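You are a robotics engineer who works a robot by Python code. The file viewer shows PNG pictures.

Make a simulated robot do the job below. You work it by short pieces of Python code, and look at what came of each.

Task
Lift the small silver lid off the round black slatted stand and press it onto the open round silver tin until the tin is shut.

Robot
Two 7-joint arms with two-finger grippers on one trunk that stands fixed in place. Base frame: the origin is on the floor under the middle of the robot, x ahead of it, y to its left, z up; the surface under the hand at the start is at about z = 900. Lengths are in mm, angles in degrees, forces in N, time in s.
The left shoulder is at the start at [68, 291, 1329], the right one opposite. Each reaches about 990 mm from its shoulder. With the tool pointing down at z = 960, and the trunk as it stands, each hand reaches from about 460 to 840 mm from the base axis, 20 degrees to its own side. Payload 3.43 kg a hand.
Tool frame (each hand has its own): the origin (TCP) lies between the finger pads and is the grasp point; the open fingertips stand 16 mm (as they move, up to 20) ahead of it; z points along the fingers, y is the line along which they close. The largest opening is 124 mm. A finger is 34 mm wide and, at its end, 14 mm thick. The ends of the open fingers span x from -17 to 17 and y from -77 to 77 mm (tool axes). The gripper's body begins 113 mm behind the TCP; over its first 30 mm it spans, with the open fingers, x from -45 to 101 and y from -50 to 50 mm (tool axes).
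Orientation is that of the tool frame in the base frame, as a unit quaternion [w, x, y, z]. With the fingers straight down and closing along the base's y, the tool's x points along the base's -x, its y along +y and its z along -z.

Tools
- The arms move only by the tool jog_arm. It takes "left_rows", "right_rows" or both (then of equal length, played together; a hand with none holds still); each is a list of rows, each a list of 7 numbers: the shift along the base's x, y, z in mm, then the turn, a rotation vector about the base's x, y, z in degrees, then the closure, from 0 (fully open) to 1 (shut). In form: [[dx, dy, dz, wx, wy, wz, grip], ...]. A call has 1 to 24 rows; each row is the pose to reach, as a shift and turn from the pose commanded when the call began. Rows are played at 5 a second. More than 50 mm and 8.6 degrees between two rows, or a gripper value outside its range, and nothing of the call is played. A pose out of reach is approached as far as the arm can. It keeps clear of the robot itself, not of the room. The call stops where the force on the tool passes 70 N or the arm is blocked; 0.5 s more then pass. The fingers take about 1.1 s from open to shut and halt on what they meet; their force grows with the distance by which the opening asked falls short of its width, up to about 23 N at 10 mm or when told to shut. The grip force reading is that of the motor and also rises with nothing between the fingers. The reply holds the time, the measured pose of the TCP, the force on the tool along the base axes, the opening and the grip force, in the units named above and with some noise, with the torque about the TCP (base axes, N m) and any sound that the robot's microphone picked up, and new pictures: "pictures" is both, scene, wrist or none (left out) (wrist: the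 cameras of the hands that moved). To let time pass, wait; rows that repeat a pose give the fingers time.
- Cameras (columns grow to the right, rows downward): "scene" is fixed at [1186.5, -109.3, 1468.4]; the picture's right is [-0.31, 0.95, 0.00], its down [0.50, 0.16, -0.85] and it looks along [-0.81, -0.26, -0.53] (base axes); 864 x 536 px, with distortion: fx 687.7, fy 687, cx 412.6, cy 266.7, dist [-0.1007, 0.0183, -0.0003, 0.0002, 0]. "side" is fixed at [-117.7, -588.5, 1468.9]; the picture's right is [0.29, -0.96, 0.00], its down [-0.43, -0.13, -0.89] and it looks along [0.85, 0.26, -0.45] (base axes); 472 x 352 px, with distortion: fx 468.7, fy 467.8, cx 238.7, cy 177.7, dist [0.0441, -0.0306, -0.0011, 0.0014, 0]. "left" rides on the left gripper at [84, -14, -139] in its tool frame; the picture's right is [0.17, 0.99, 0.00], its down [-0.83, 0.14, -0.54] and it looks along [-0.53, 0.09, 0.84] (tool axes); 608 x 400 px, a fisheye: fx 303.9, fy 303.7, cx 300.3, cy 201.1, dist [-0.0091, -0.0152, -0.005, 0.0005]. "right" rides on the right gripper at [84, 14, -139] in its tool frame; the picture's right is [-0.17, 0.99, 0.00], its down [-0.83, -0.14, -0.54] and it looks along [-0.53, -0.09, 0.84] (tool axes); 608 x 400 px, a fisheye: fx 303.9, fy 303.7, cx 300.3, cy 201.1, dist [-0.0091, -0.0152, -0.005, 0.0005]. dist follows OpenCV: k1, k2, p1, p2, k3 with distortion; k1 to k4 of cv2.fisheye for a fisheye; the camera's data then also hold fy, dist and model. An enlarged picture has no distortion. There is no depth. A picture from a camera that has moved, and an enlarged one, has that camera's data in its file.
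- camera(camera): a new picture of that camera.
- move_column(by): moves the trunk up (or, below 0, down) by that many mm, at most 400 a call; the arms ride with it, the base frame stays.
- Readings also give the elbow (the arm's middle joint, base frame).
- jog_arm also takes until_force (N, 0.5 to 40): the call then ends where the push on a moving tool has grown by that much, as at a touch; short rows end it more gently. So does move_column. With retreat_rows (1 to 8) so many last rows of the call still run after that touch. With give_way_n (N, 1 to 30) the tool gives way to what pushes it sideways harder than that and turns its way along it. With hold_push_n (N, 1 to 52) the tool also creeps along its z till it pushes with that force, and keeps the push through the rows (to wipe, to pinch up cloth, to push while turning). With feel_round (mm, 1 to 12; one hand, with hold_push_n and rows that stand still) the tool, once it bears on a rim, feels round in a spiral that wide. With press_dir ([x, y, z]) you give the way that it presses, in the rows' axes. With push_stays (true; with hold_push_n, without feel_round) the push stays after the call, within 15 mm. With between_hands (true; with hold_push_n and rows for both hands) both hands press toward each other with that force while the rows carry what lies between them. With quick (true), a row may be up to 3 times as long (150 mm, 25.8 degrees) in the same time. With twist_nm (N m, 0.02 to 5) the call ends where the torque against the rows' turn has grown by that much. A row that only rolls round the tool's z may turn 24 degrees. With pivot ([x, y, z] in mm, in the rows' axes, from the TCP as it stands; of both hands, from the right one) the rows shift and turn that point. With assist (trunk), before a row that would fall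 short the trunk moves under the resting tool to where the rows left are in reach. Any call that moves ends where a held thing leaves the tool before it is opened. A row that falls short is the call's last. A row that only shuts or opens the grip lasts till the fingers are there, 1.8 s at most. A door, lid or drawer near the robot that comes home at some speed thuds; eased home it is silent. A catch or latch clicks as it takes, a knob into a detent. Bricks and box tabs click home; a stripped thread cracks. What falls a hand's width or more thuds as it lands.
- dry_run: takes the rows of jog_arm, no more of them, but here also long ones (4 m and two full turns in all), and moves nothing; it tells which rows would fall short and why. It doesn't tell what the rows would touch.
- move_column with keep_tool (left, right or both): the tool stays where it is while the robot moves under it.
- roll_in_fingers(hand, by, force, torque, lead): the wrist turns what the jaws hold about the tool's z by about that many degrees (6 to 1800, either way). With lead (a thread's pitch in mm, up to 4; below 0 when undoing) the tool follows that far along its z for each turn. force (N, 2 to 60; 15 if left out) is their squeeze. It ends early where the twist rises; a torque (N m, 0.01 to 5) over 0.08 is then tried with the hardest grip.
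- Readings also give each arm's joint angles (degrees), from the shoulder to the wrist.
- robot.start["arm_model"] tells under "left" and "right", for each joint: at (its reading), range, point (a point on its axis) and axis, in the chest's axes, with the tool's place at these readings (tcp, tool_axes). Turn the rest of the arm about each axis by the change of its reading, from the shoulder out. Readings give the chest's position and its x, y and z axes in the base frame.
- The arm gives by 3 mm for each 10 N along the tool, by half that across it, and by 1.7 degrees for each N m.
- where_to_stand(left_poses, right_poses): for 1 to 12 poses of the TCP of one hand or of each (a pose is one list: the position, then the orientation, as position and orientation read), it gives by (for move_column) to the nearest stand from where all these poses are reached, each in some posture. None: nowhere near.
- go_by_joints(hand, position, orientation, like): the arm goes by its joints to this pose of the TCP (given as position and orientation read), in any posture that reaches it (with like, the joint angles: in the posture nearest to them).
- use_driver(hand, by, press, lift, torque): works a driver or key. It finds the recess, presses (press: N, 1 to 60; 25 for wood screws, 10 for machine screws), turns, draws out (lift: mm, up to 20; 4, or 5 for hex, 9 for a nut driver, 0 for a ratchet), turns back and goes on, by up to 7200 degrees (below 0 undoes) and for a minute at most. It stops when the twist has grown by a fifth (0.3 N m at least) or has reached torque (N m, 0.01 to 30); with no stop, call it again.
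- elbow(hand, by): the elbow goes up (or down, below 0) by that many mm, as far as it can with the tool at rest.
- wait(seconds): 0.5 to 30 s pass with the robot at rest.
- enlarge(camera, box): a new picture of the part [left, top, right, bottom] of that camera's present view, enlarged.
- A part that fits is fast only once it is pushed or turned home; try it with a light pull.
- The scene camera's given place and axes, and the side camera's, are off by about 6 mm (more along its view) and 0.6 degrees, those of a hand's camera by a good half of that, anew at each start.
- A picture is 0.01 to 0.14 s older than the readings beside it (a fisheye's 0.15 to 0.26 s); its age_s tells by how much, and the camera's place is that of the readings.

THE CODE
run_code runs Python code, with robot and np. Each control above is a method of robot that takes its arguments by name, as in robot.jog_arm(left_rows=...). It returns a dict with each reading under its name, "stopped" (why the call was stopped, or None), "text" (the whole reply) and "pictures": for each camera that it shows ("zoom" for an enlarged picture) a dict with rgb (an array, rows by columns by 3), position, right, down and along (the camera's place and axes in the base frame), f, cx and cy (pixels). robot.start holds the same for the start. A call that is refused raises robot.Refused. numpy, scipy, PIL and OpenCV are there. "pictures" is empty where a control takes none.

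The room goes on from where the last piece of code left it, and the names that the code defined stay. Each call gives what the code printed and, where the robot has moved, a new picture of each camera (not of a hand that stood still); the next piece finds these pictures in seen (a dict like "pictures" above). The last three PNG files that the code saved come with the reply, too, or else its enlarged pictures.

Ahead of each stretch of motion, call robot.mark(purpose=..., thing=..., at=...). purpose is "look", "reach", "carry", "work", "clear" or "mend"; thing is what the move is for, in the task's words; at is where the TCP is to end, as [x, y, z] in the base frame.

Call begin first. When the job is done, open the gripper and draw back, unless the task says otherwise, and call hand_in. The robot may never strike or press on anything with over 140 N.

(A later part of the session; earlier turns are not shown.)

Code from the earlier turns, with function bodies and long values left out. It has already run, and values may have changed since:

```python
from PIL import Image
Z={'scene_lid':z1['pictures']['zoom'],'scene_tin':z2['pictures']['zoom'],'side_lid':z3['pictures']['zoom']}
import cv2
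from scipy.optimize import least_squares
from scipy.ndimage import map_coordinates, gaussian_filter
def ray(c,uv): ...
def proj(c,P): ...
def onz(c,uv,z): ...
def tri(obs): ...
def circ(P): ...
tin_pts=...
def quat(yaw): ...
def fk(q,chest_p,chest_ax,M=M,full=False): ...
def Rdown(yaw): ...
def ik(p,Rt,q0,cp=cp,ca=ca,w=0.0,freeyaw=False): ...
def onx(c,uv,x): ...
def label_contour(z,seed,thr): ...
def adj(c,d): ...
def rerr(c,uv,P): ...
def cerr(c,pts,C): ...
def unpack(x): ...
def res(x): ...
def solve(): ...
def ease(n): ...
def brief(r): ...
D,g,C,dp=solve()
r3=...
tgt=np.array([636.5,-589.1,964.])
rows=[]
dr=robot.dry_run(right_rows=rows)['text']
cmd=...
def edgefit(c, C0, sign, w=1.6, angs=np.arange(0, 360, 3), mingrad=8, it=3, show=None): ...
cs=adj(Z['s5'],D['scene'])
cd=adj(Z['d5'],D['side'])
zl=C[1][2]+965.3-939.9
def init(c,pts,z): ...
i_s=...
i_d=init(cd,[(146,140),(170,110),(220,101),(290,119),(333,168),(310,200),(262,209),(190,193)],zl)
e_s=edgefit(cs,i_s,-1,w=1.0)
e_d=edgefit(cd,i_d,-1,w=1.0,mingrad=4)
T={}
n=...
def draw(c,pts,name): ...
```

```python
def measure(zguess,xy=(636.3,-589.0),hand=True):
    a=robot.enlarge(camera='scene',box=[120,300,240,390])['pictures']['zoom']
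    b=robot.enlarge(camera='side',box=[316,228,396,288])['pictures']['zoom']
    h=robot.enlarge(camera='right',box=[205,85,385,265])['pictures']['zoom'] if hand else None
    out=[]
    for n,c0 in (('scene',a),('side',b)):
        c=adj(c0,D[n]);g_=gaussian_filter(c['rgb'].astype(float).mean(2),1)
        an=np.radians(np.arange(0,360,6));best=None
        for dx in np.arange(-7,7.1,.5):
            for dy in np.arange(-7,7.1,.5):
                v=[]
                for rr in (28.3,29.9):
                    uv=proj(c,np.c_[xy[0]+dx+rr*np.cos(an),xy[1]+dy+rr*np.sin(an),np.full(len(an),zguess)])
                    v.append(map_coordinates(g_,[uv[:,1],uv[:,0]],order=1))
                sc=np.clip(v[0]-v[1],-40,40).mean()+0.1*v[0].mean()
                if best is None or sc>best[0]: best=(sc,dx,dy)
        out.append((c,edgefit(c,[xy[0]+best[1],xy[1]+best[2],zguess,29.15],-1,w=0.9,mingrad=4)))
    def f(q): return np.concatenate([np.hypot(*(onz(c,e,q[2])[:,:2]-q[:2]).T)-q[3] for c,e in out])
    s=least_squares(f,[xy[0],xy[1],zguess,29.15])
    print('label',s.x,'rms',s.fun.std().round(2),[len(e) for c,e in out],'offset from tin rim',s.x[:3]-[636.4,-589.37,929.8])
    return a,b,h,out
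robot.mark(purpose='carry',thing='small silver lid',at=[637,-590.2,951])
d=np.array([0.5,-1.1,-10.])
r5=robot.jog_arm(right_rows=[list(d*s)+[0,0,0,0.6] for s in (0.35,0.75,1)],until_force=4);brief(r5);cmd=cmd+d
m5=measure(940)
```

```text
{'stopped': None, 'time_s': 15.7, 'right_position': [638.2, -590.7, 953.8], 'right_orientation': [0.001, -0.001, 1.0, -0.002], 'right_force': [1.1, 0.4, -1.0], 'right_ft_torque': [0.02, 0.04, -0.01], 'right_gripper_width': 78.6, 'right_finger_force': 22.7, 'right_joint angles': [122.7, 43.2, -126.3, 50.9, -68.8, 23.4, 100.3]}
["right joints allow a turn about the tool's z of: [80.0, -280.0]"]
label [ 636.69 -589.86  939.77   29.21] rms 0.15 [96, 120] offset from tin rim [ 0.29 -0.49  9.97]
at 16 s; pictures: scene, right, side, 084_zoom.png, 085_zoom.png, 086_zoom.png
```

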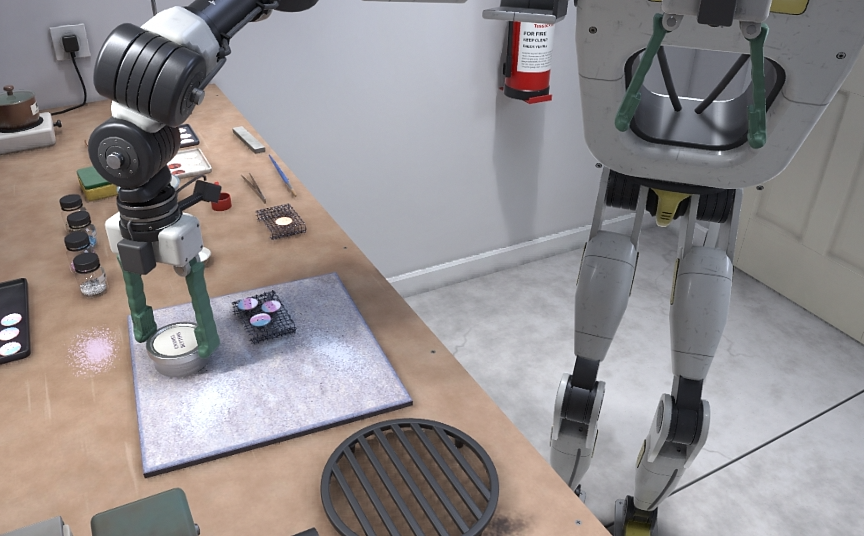

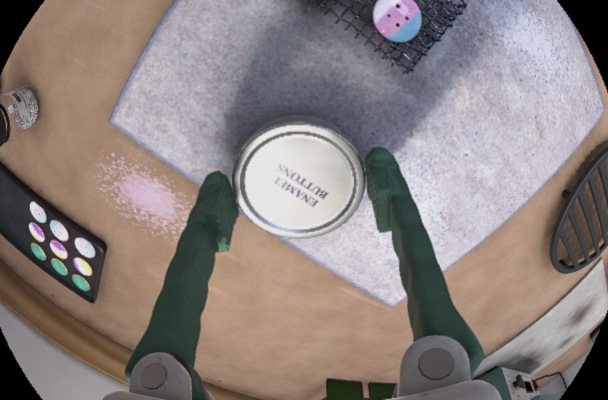

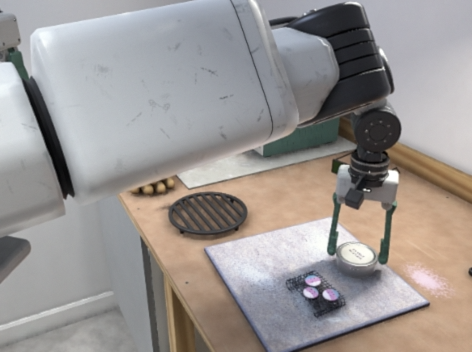

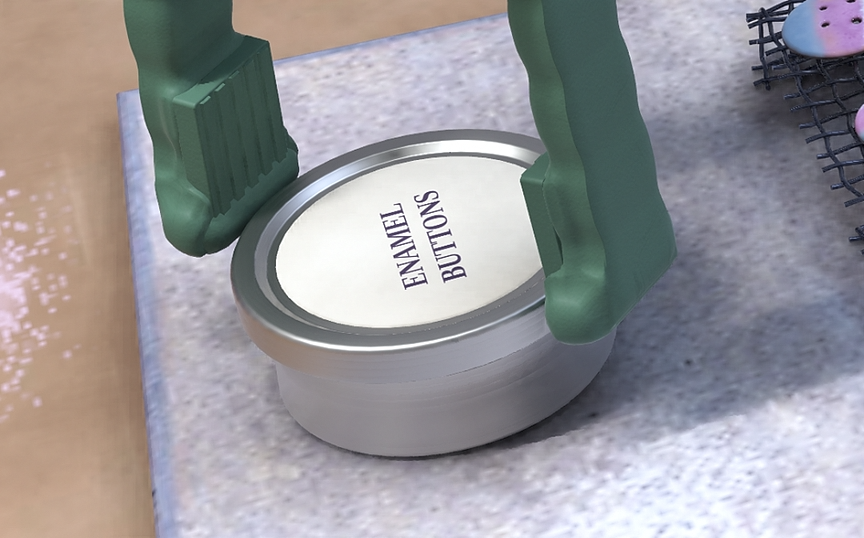

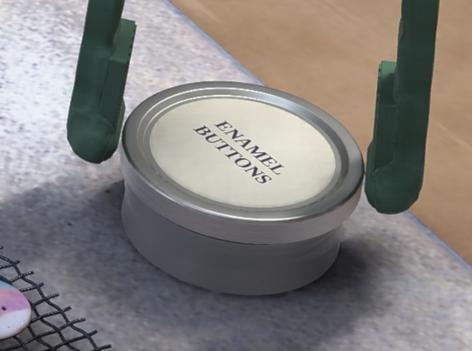

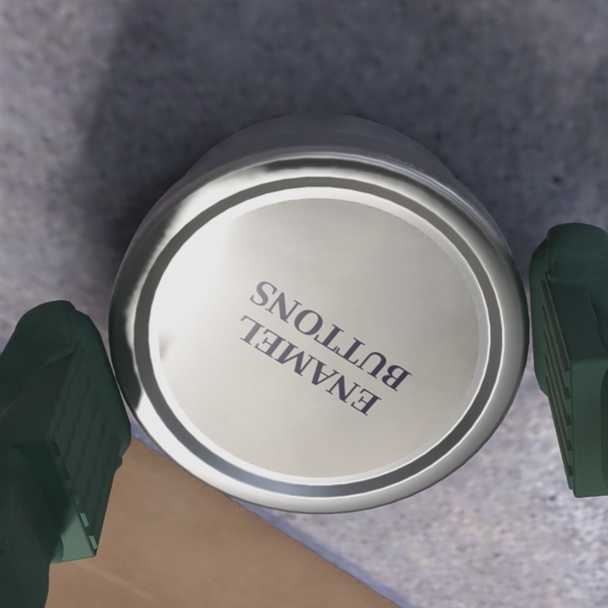

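```python
robot.mark(purpose='work',thing='small silver lid onto the round silver tin',at=[636.8,-589.8,945])
rows=[[-0.2,0.4,-1.3*i,0,0,0,0.6] for i in range(1,13)]
r6=robot.jog_arm(right_rows=rows,until_force=16);brief(r6)
m6=measure(934)
```

```text
{'stopped': "stopped in row 12 (right hand): the force on the tool changed by as much as was asked; the commanded pose now lies on the row's line, as far along as the tool got", 'time_s': 19.0, 'right_position': [637.0, -590.7, 945.8], 'right_orientation': [0.002, -0.001, 1.0, -0.002], 'right_force': [1.4, 1.0, 2.2], 'right_ft_torque': [0.04, -0.07, -0.01], 'right_gripper_width': 78.6, 'right_finger_force': 22.3, 'right_joint angles': [121.6, 43.1, -125.8, 50.3, -68.1, 23.1, 100.2]}
["right joints allow a turn about the tool's z of: [80.0, -280.0]", 'heard: snap', "stopped in row 12 (right hand): the force on the tool changed by as much as was asked; the commanded pose now lies on the row's line, as far along as the tool got"]
label [ 636.8  -589.72  931.97   29.19] rms 0.14 [97, 120] offset from tin rim [ 0.4  -0.35  2.17]
at 19 s; pictures: scene, right, side, 089_zoom.png, 090_zoom.png, 091_zoom.png
```

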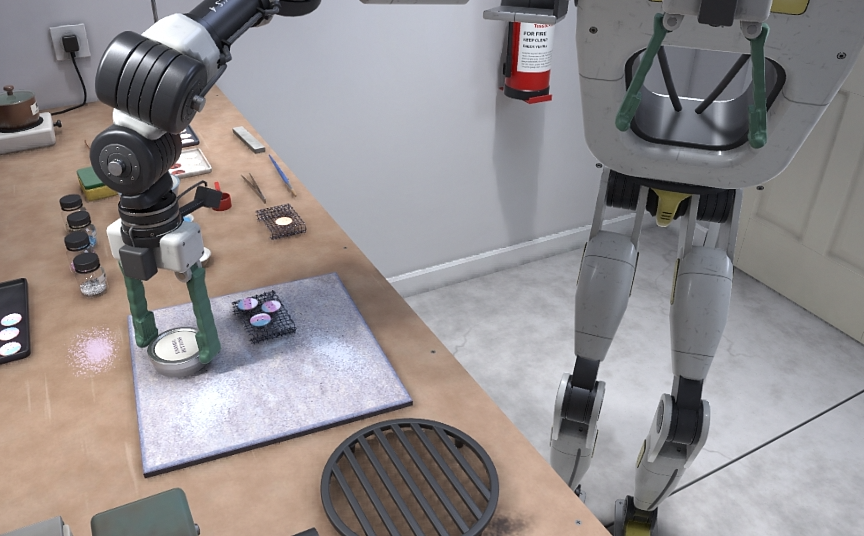

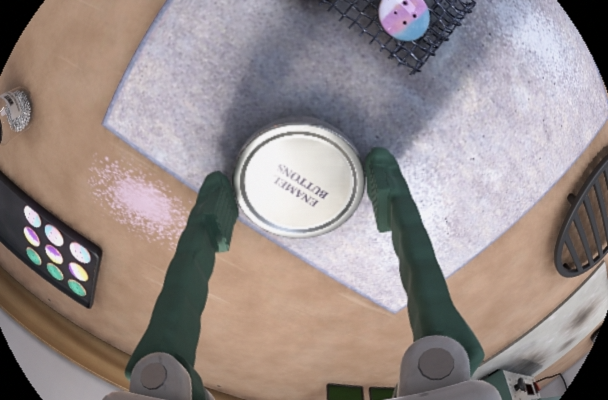

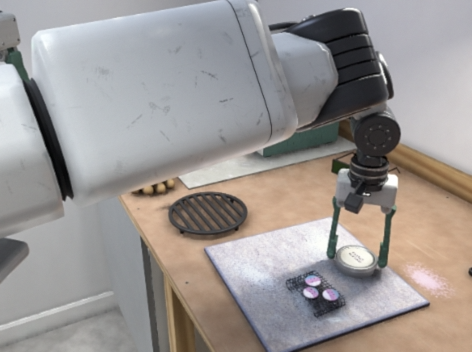

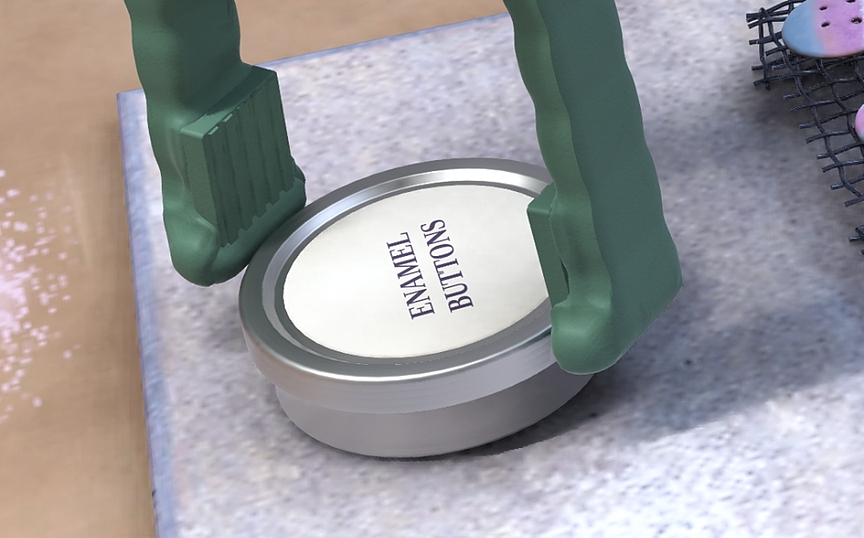

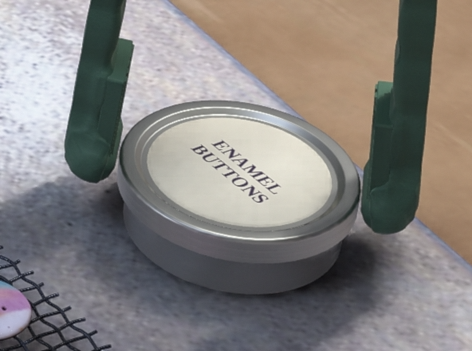

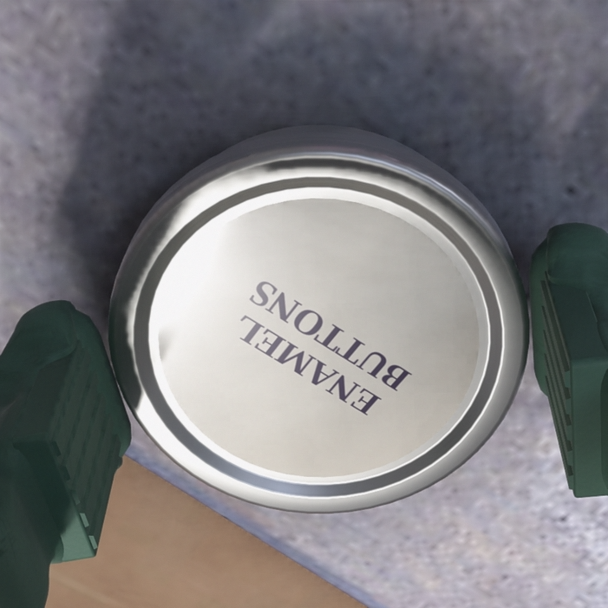

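```python
robot.mark(purpose='work',thing='small silver lid onto the round silver tin',at=[636.8,-589.8,945])
rows=[[0,0,-1.6*i,0,0,0,0.6] for i in range(1,9)]
r7=robot.jog_arm(right_rows=rows,until_force=25);brief(r7)
m7=measure(932)
```

```text
{'stopped': "stopped in row 8 (right hand): the force on the tool changed by as much as was asked; the commanded pose now lies on the row's line, as far along as the tool got", 'time_s': 21.4, 'right_position': [637.4, -590.7, 945.5], 'right_orientation': [0.003, 0.0, 1.0, -0.002], 'right_force': [1.8, 0.6, 3.6], 'right_ft_torque': [0.04, -0.05, -0.01], 'right_gripper_width': 78.6, 'right_finger_force': 21.7, 'right_joint angles': [121.3, 43.1, -125.3, 50.0, -68.4, 22.8, 99.9]}
["right joints allow a turn about the tool's z of: [80.0, -280.0]", "stopped in row 8 (right hand): the force on the tool changed by as much as was asked; the commanded pose now lies on the row's line, as far along as the tool got"]
label [ 637.42 -589.81  931.88   29.18] rms 0.14 [97, 120] offset from tin rim [ 1.02 -0.44  2.08]
at 21 s; pictures: scene, side, 094_zoom.png, 095_zoom.png, 096_zoom.png
```

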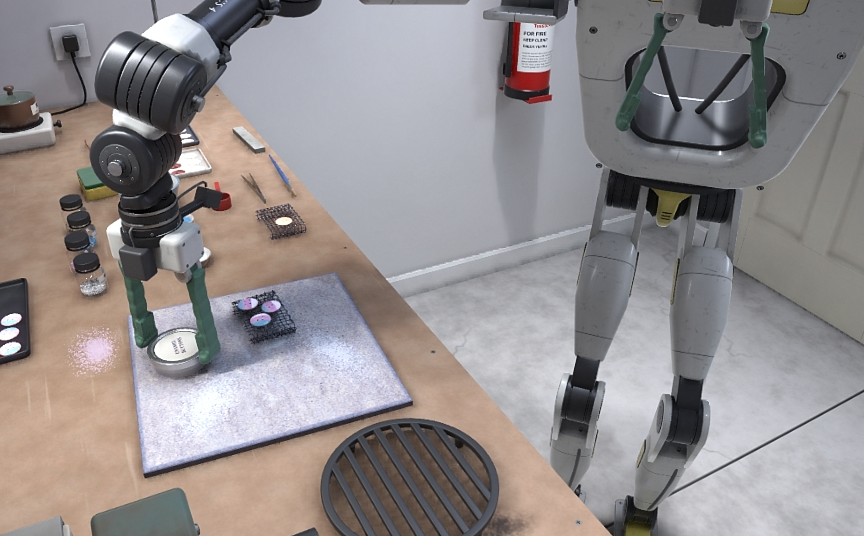

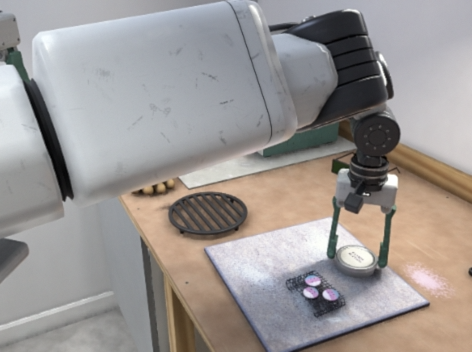

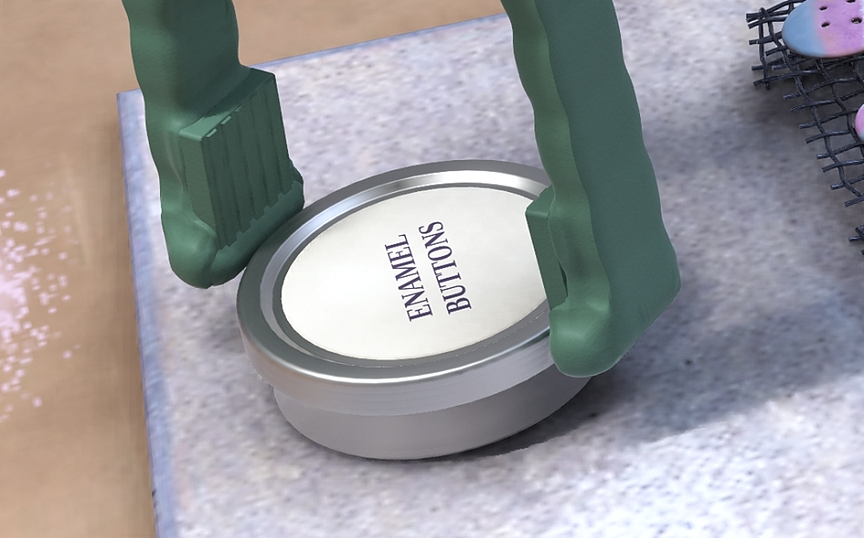

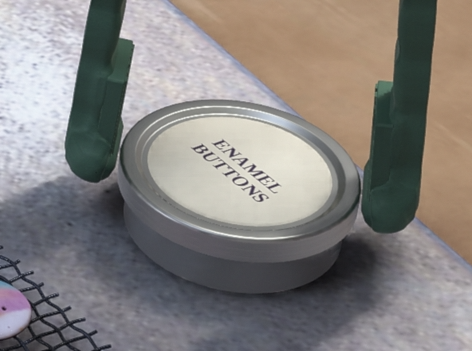

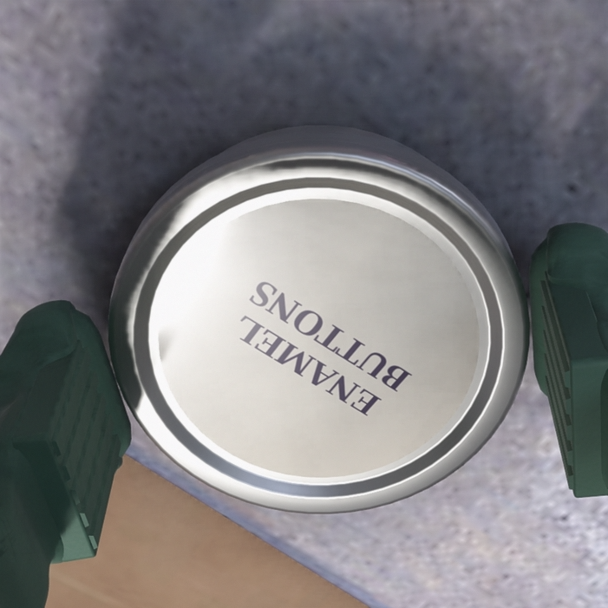

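```python
robot.mark(purpose='work',thing='small silver lid on the tin (light pull)',at=[637,-590,950])
r8=robot.jog_arm(right_rows=[[0,0,z,0,0,0,0.6] for z in (2,4,6)]);brief(r8)
m8=measure(936.5)
```

```text
{'stopped': None, 'time_s': 22.5, 'right_position': [636.3, -589.6, 950.5], 'right_orientation': [0.001, -0.001, 1.0, -0.001], 'right_force': [-0.1, -0.1, -0.6], 'right_ft_torque': [-0.01, 0.02, 0.02], 'right_gripper_width': 78.6, 'right_finger_force': 22.2, 'right_joint angles': [121.9, 43.3, -125.1, 50.6, -69.0, 22.5, 100.0]}
["right joints allow a turn about the tool's z of: [80.0, -280.0]"]
label [ 636.71 -589.14  935.97   29.18] rms 0.15 [97, 120] offset from tin rim [0.31 0.23 6.17]
at 22 s; pictures: scene, right, side, 099_zoom.png, 100_zoom.png, 101_zoom.png
```

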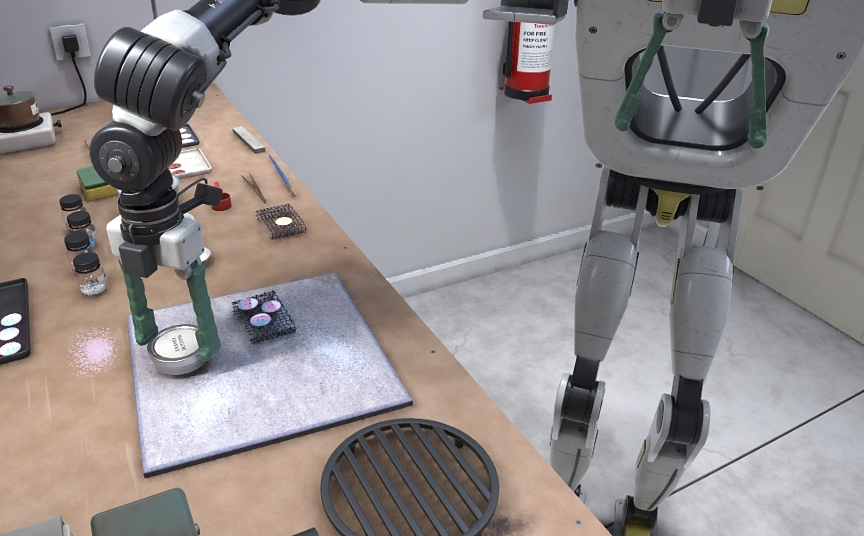

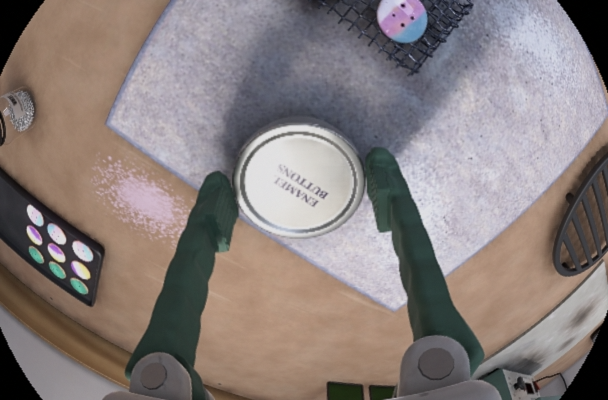

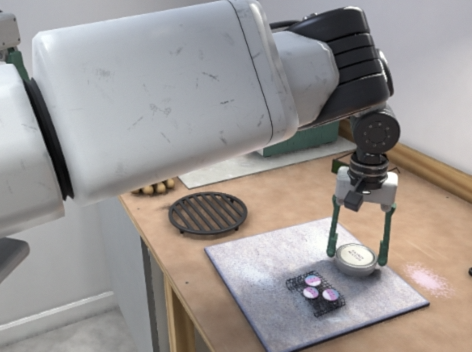

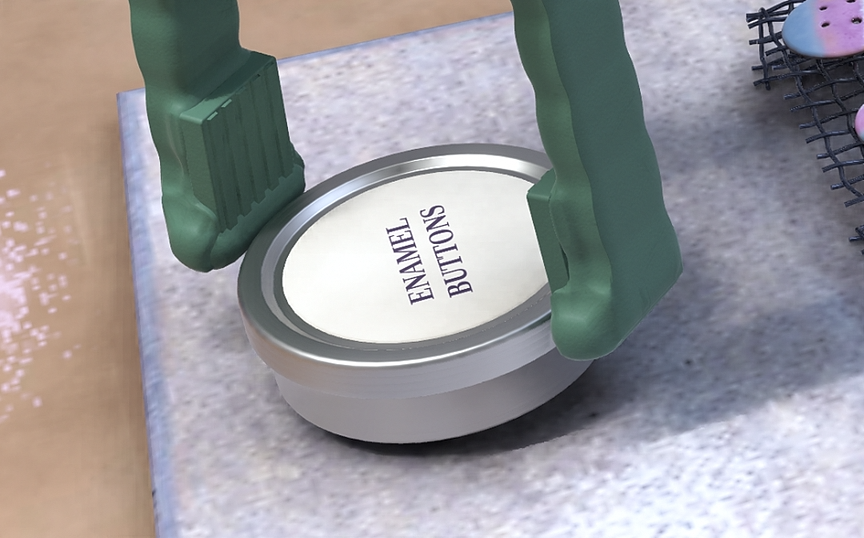

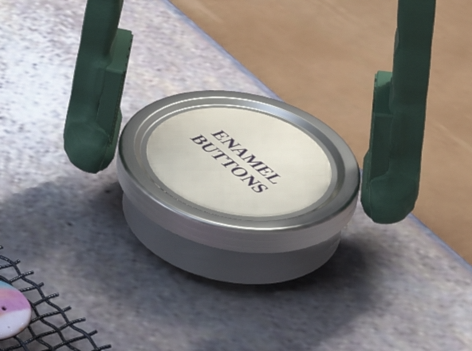

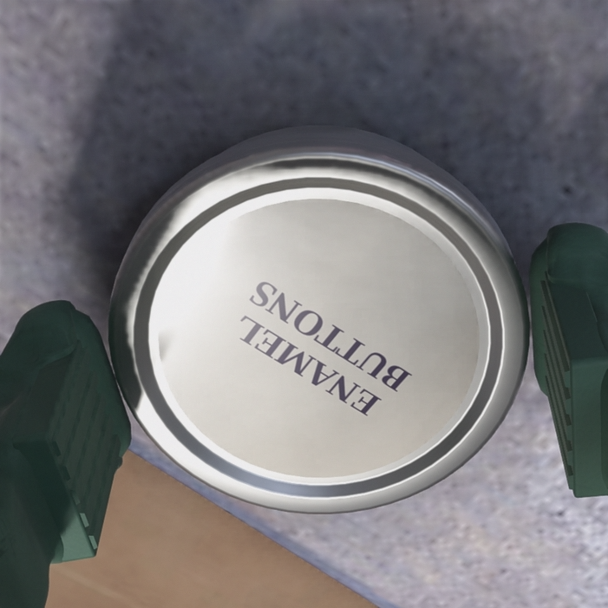

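```python
robot.mark(purpose='carry',thing='shut silver tin',at=[636.7,-590,945.5])
r9=robot.jog_arm(right_rows=[[0,0,z,0,0,0,0.6] for z in (-2.2,-4.2,-5.6)],until_force=8);brief(r9)
robot.mark(purpose='clear',thing='shut silver tin',at=[617,-575,1075])
r10=robot.jog_arm(right_rows=[[0,0,0,0,0,0,0.18]]);brief(r10)
if r10['right_gripper_width']>90:
    rows=[[-20*s*s,15*s*s,130*s,0,0,0,0.18*(1-s)] for s in ease(7)]
    r11=robot.jog_arm(right_rows=rows);brief(r11)
m9=measure(932,hand=False)
def f(q):
    o=[]
    n=np.array([q[4],q[5],1]);n/=np.linalg.norm(n)
    for c,e in m9[3]:
        d=ray(c,e);t=((q[:3]-c['position'])@n)/(d@n);o.append(np.linalg.norm(c['position']+t[:,None]*d-q[:3],axis=1)-q[3])
    return np.concatenate(o)
s=least_squares(f,[636.7,-589.5,932,29.2,0,0]);print(s.x[:4],'tilt',np.degrees(s.x[4:]))
```

```text
{'stopped': None, 'time_s': 23.4, 'right_position': [637.4, -589.8, 946.4], 'right_orientation': [0.002, -0.001, 1.0, -0.001], 'right_force': [0.2, -0.9, 3.4], 'right_ft_torque': [0.0, -0.02, 0.02], 'right_gripper_width': 78.6, 'right_finger_force': 22.3, 'right_joint angles': [121.3, 43.3, -124.9, 50.3, -68.6, 22.5, 99.9]}
["right joints allow a turn about the tool's z of: [80.0, -280.0]"]
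{'stopped': None, 'time_s': 24.2, 'right_position': [637.2, -589.9, 943.6], 'right_orientation': [0.001, 0.0, 1.0, 0.001], 'right_force': [-0.2, 0.0, 0.2], 'right_mean force': [-0.01, 0.08, 1.43], 'right_ft_torque': [0.01, 0.03, 0.0], 'right_gripper_width': 101.7, 'right_finger_force': 0.0, 'right_joint angles': [121.1, 43.3, -124.7, 50.4, -68.6, 22.6, 100.0]}
["right joints allow a turn about the tool's z of: [80.0, -280.0]"]
{'stopped': None, 'time_s': 26.2, 'right_position': [616.3, -574.9, 1073.8], 'right_orientation': [0.0, 0.0, 1.0, 0.001], 'right_force': [0.4, -0.1, 0.7], 'right_ft_torque': [0.0, 0.0, -0.01], 'right_gripper_width': 123.1, 'right_finger_force': 0.0, 'right_joint angles': [137.6, 46.9, -126.2, 61.6, -80.8, 22.7, 101.7]}
["right joints allow a turn about the tool's z of: [70.0, -280.0]"]
label [ 636.34 -589.57  931.93   29.17] rms 0.15 [120, 120] offset from tin rim [-0.06 -0.2   2.13]
[ 636.34 -589.57  931.93   29.19] tilt [-0.05 -0.21]
at 26 s; pictures: scene, right, side, 106_zoom.png, 107_zoom.png
```

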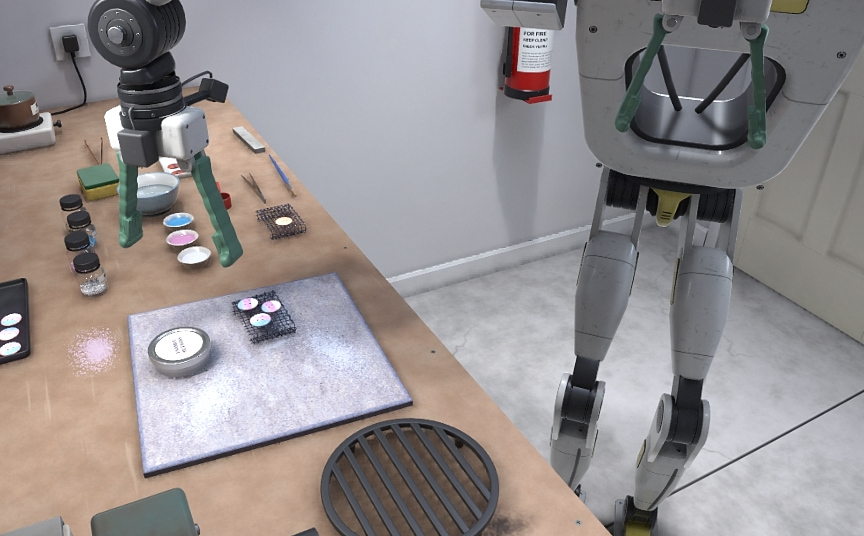

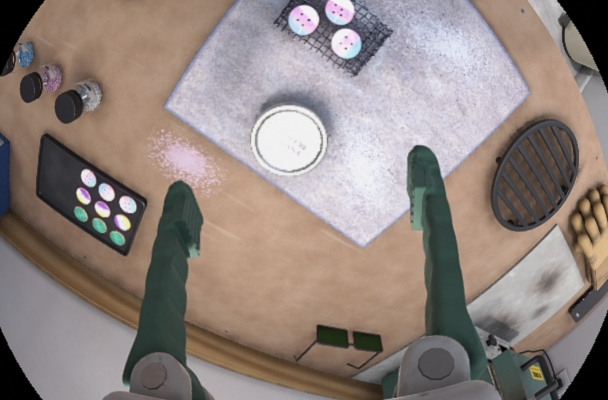

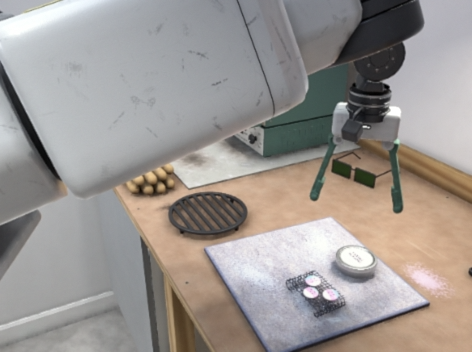

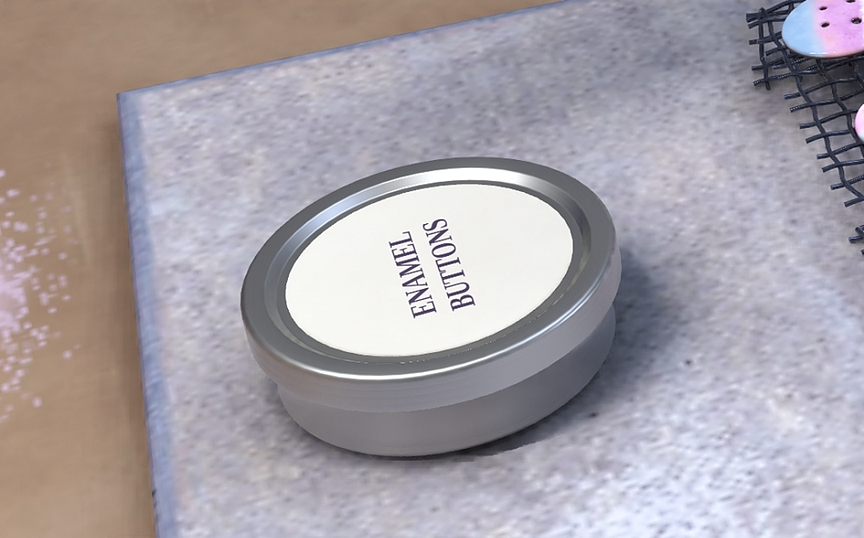

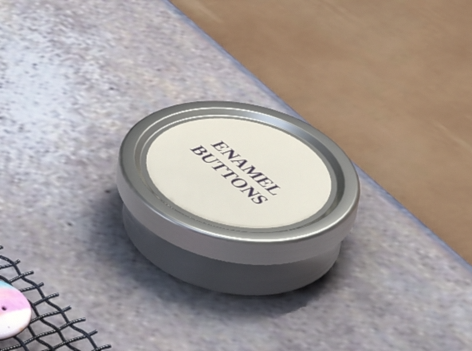

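Request:
hand_in()

```text
Handed in.
```

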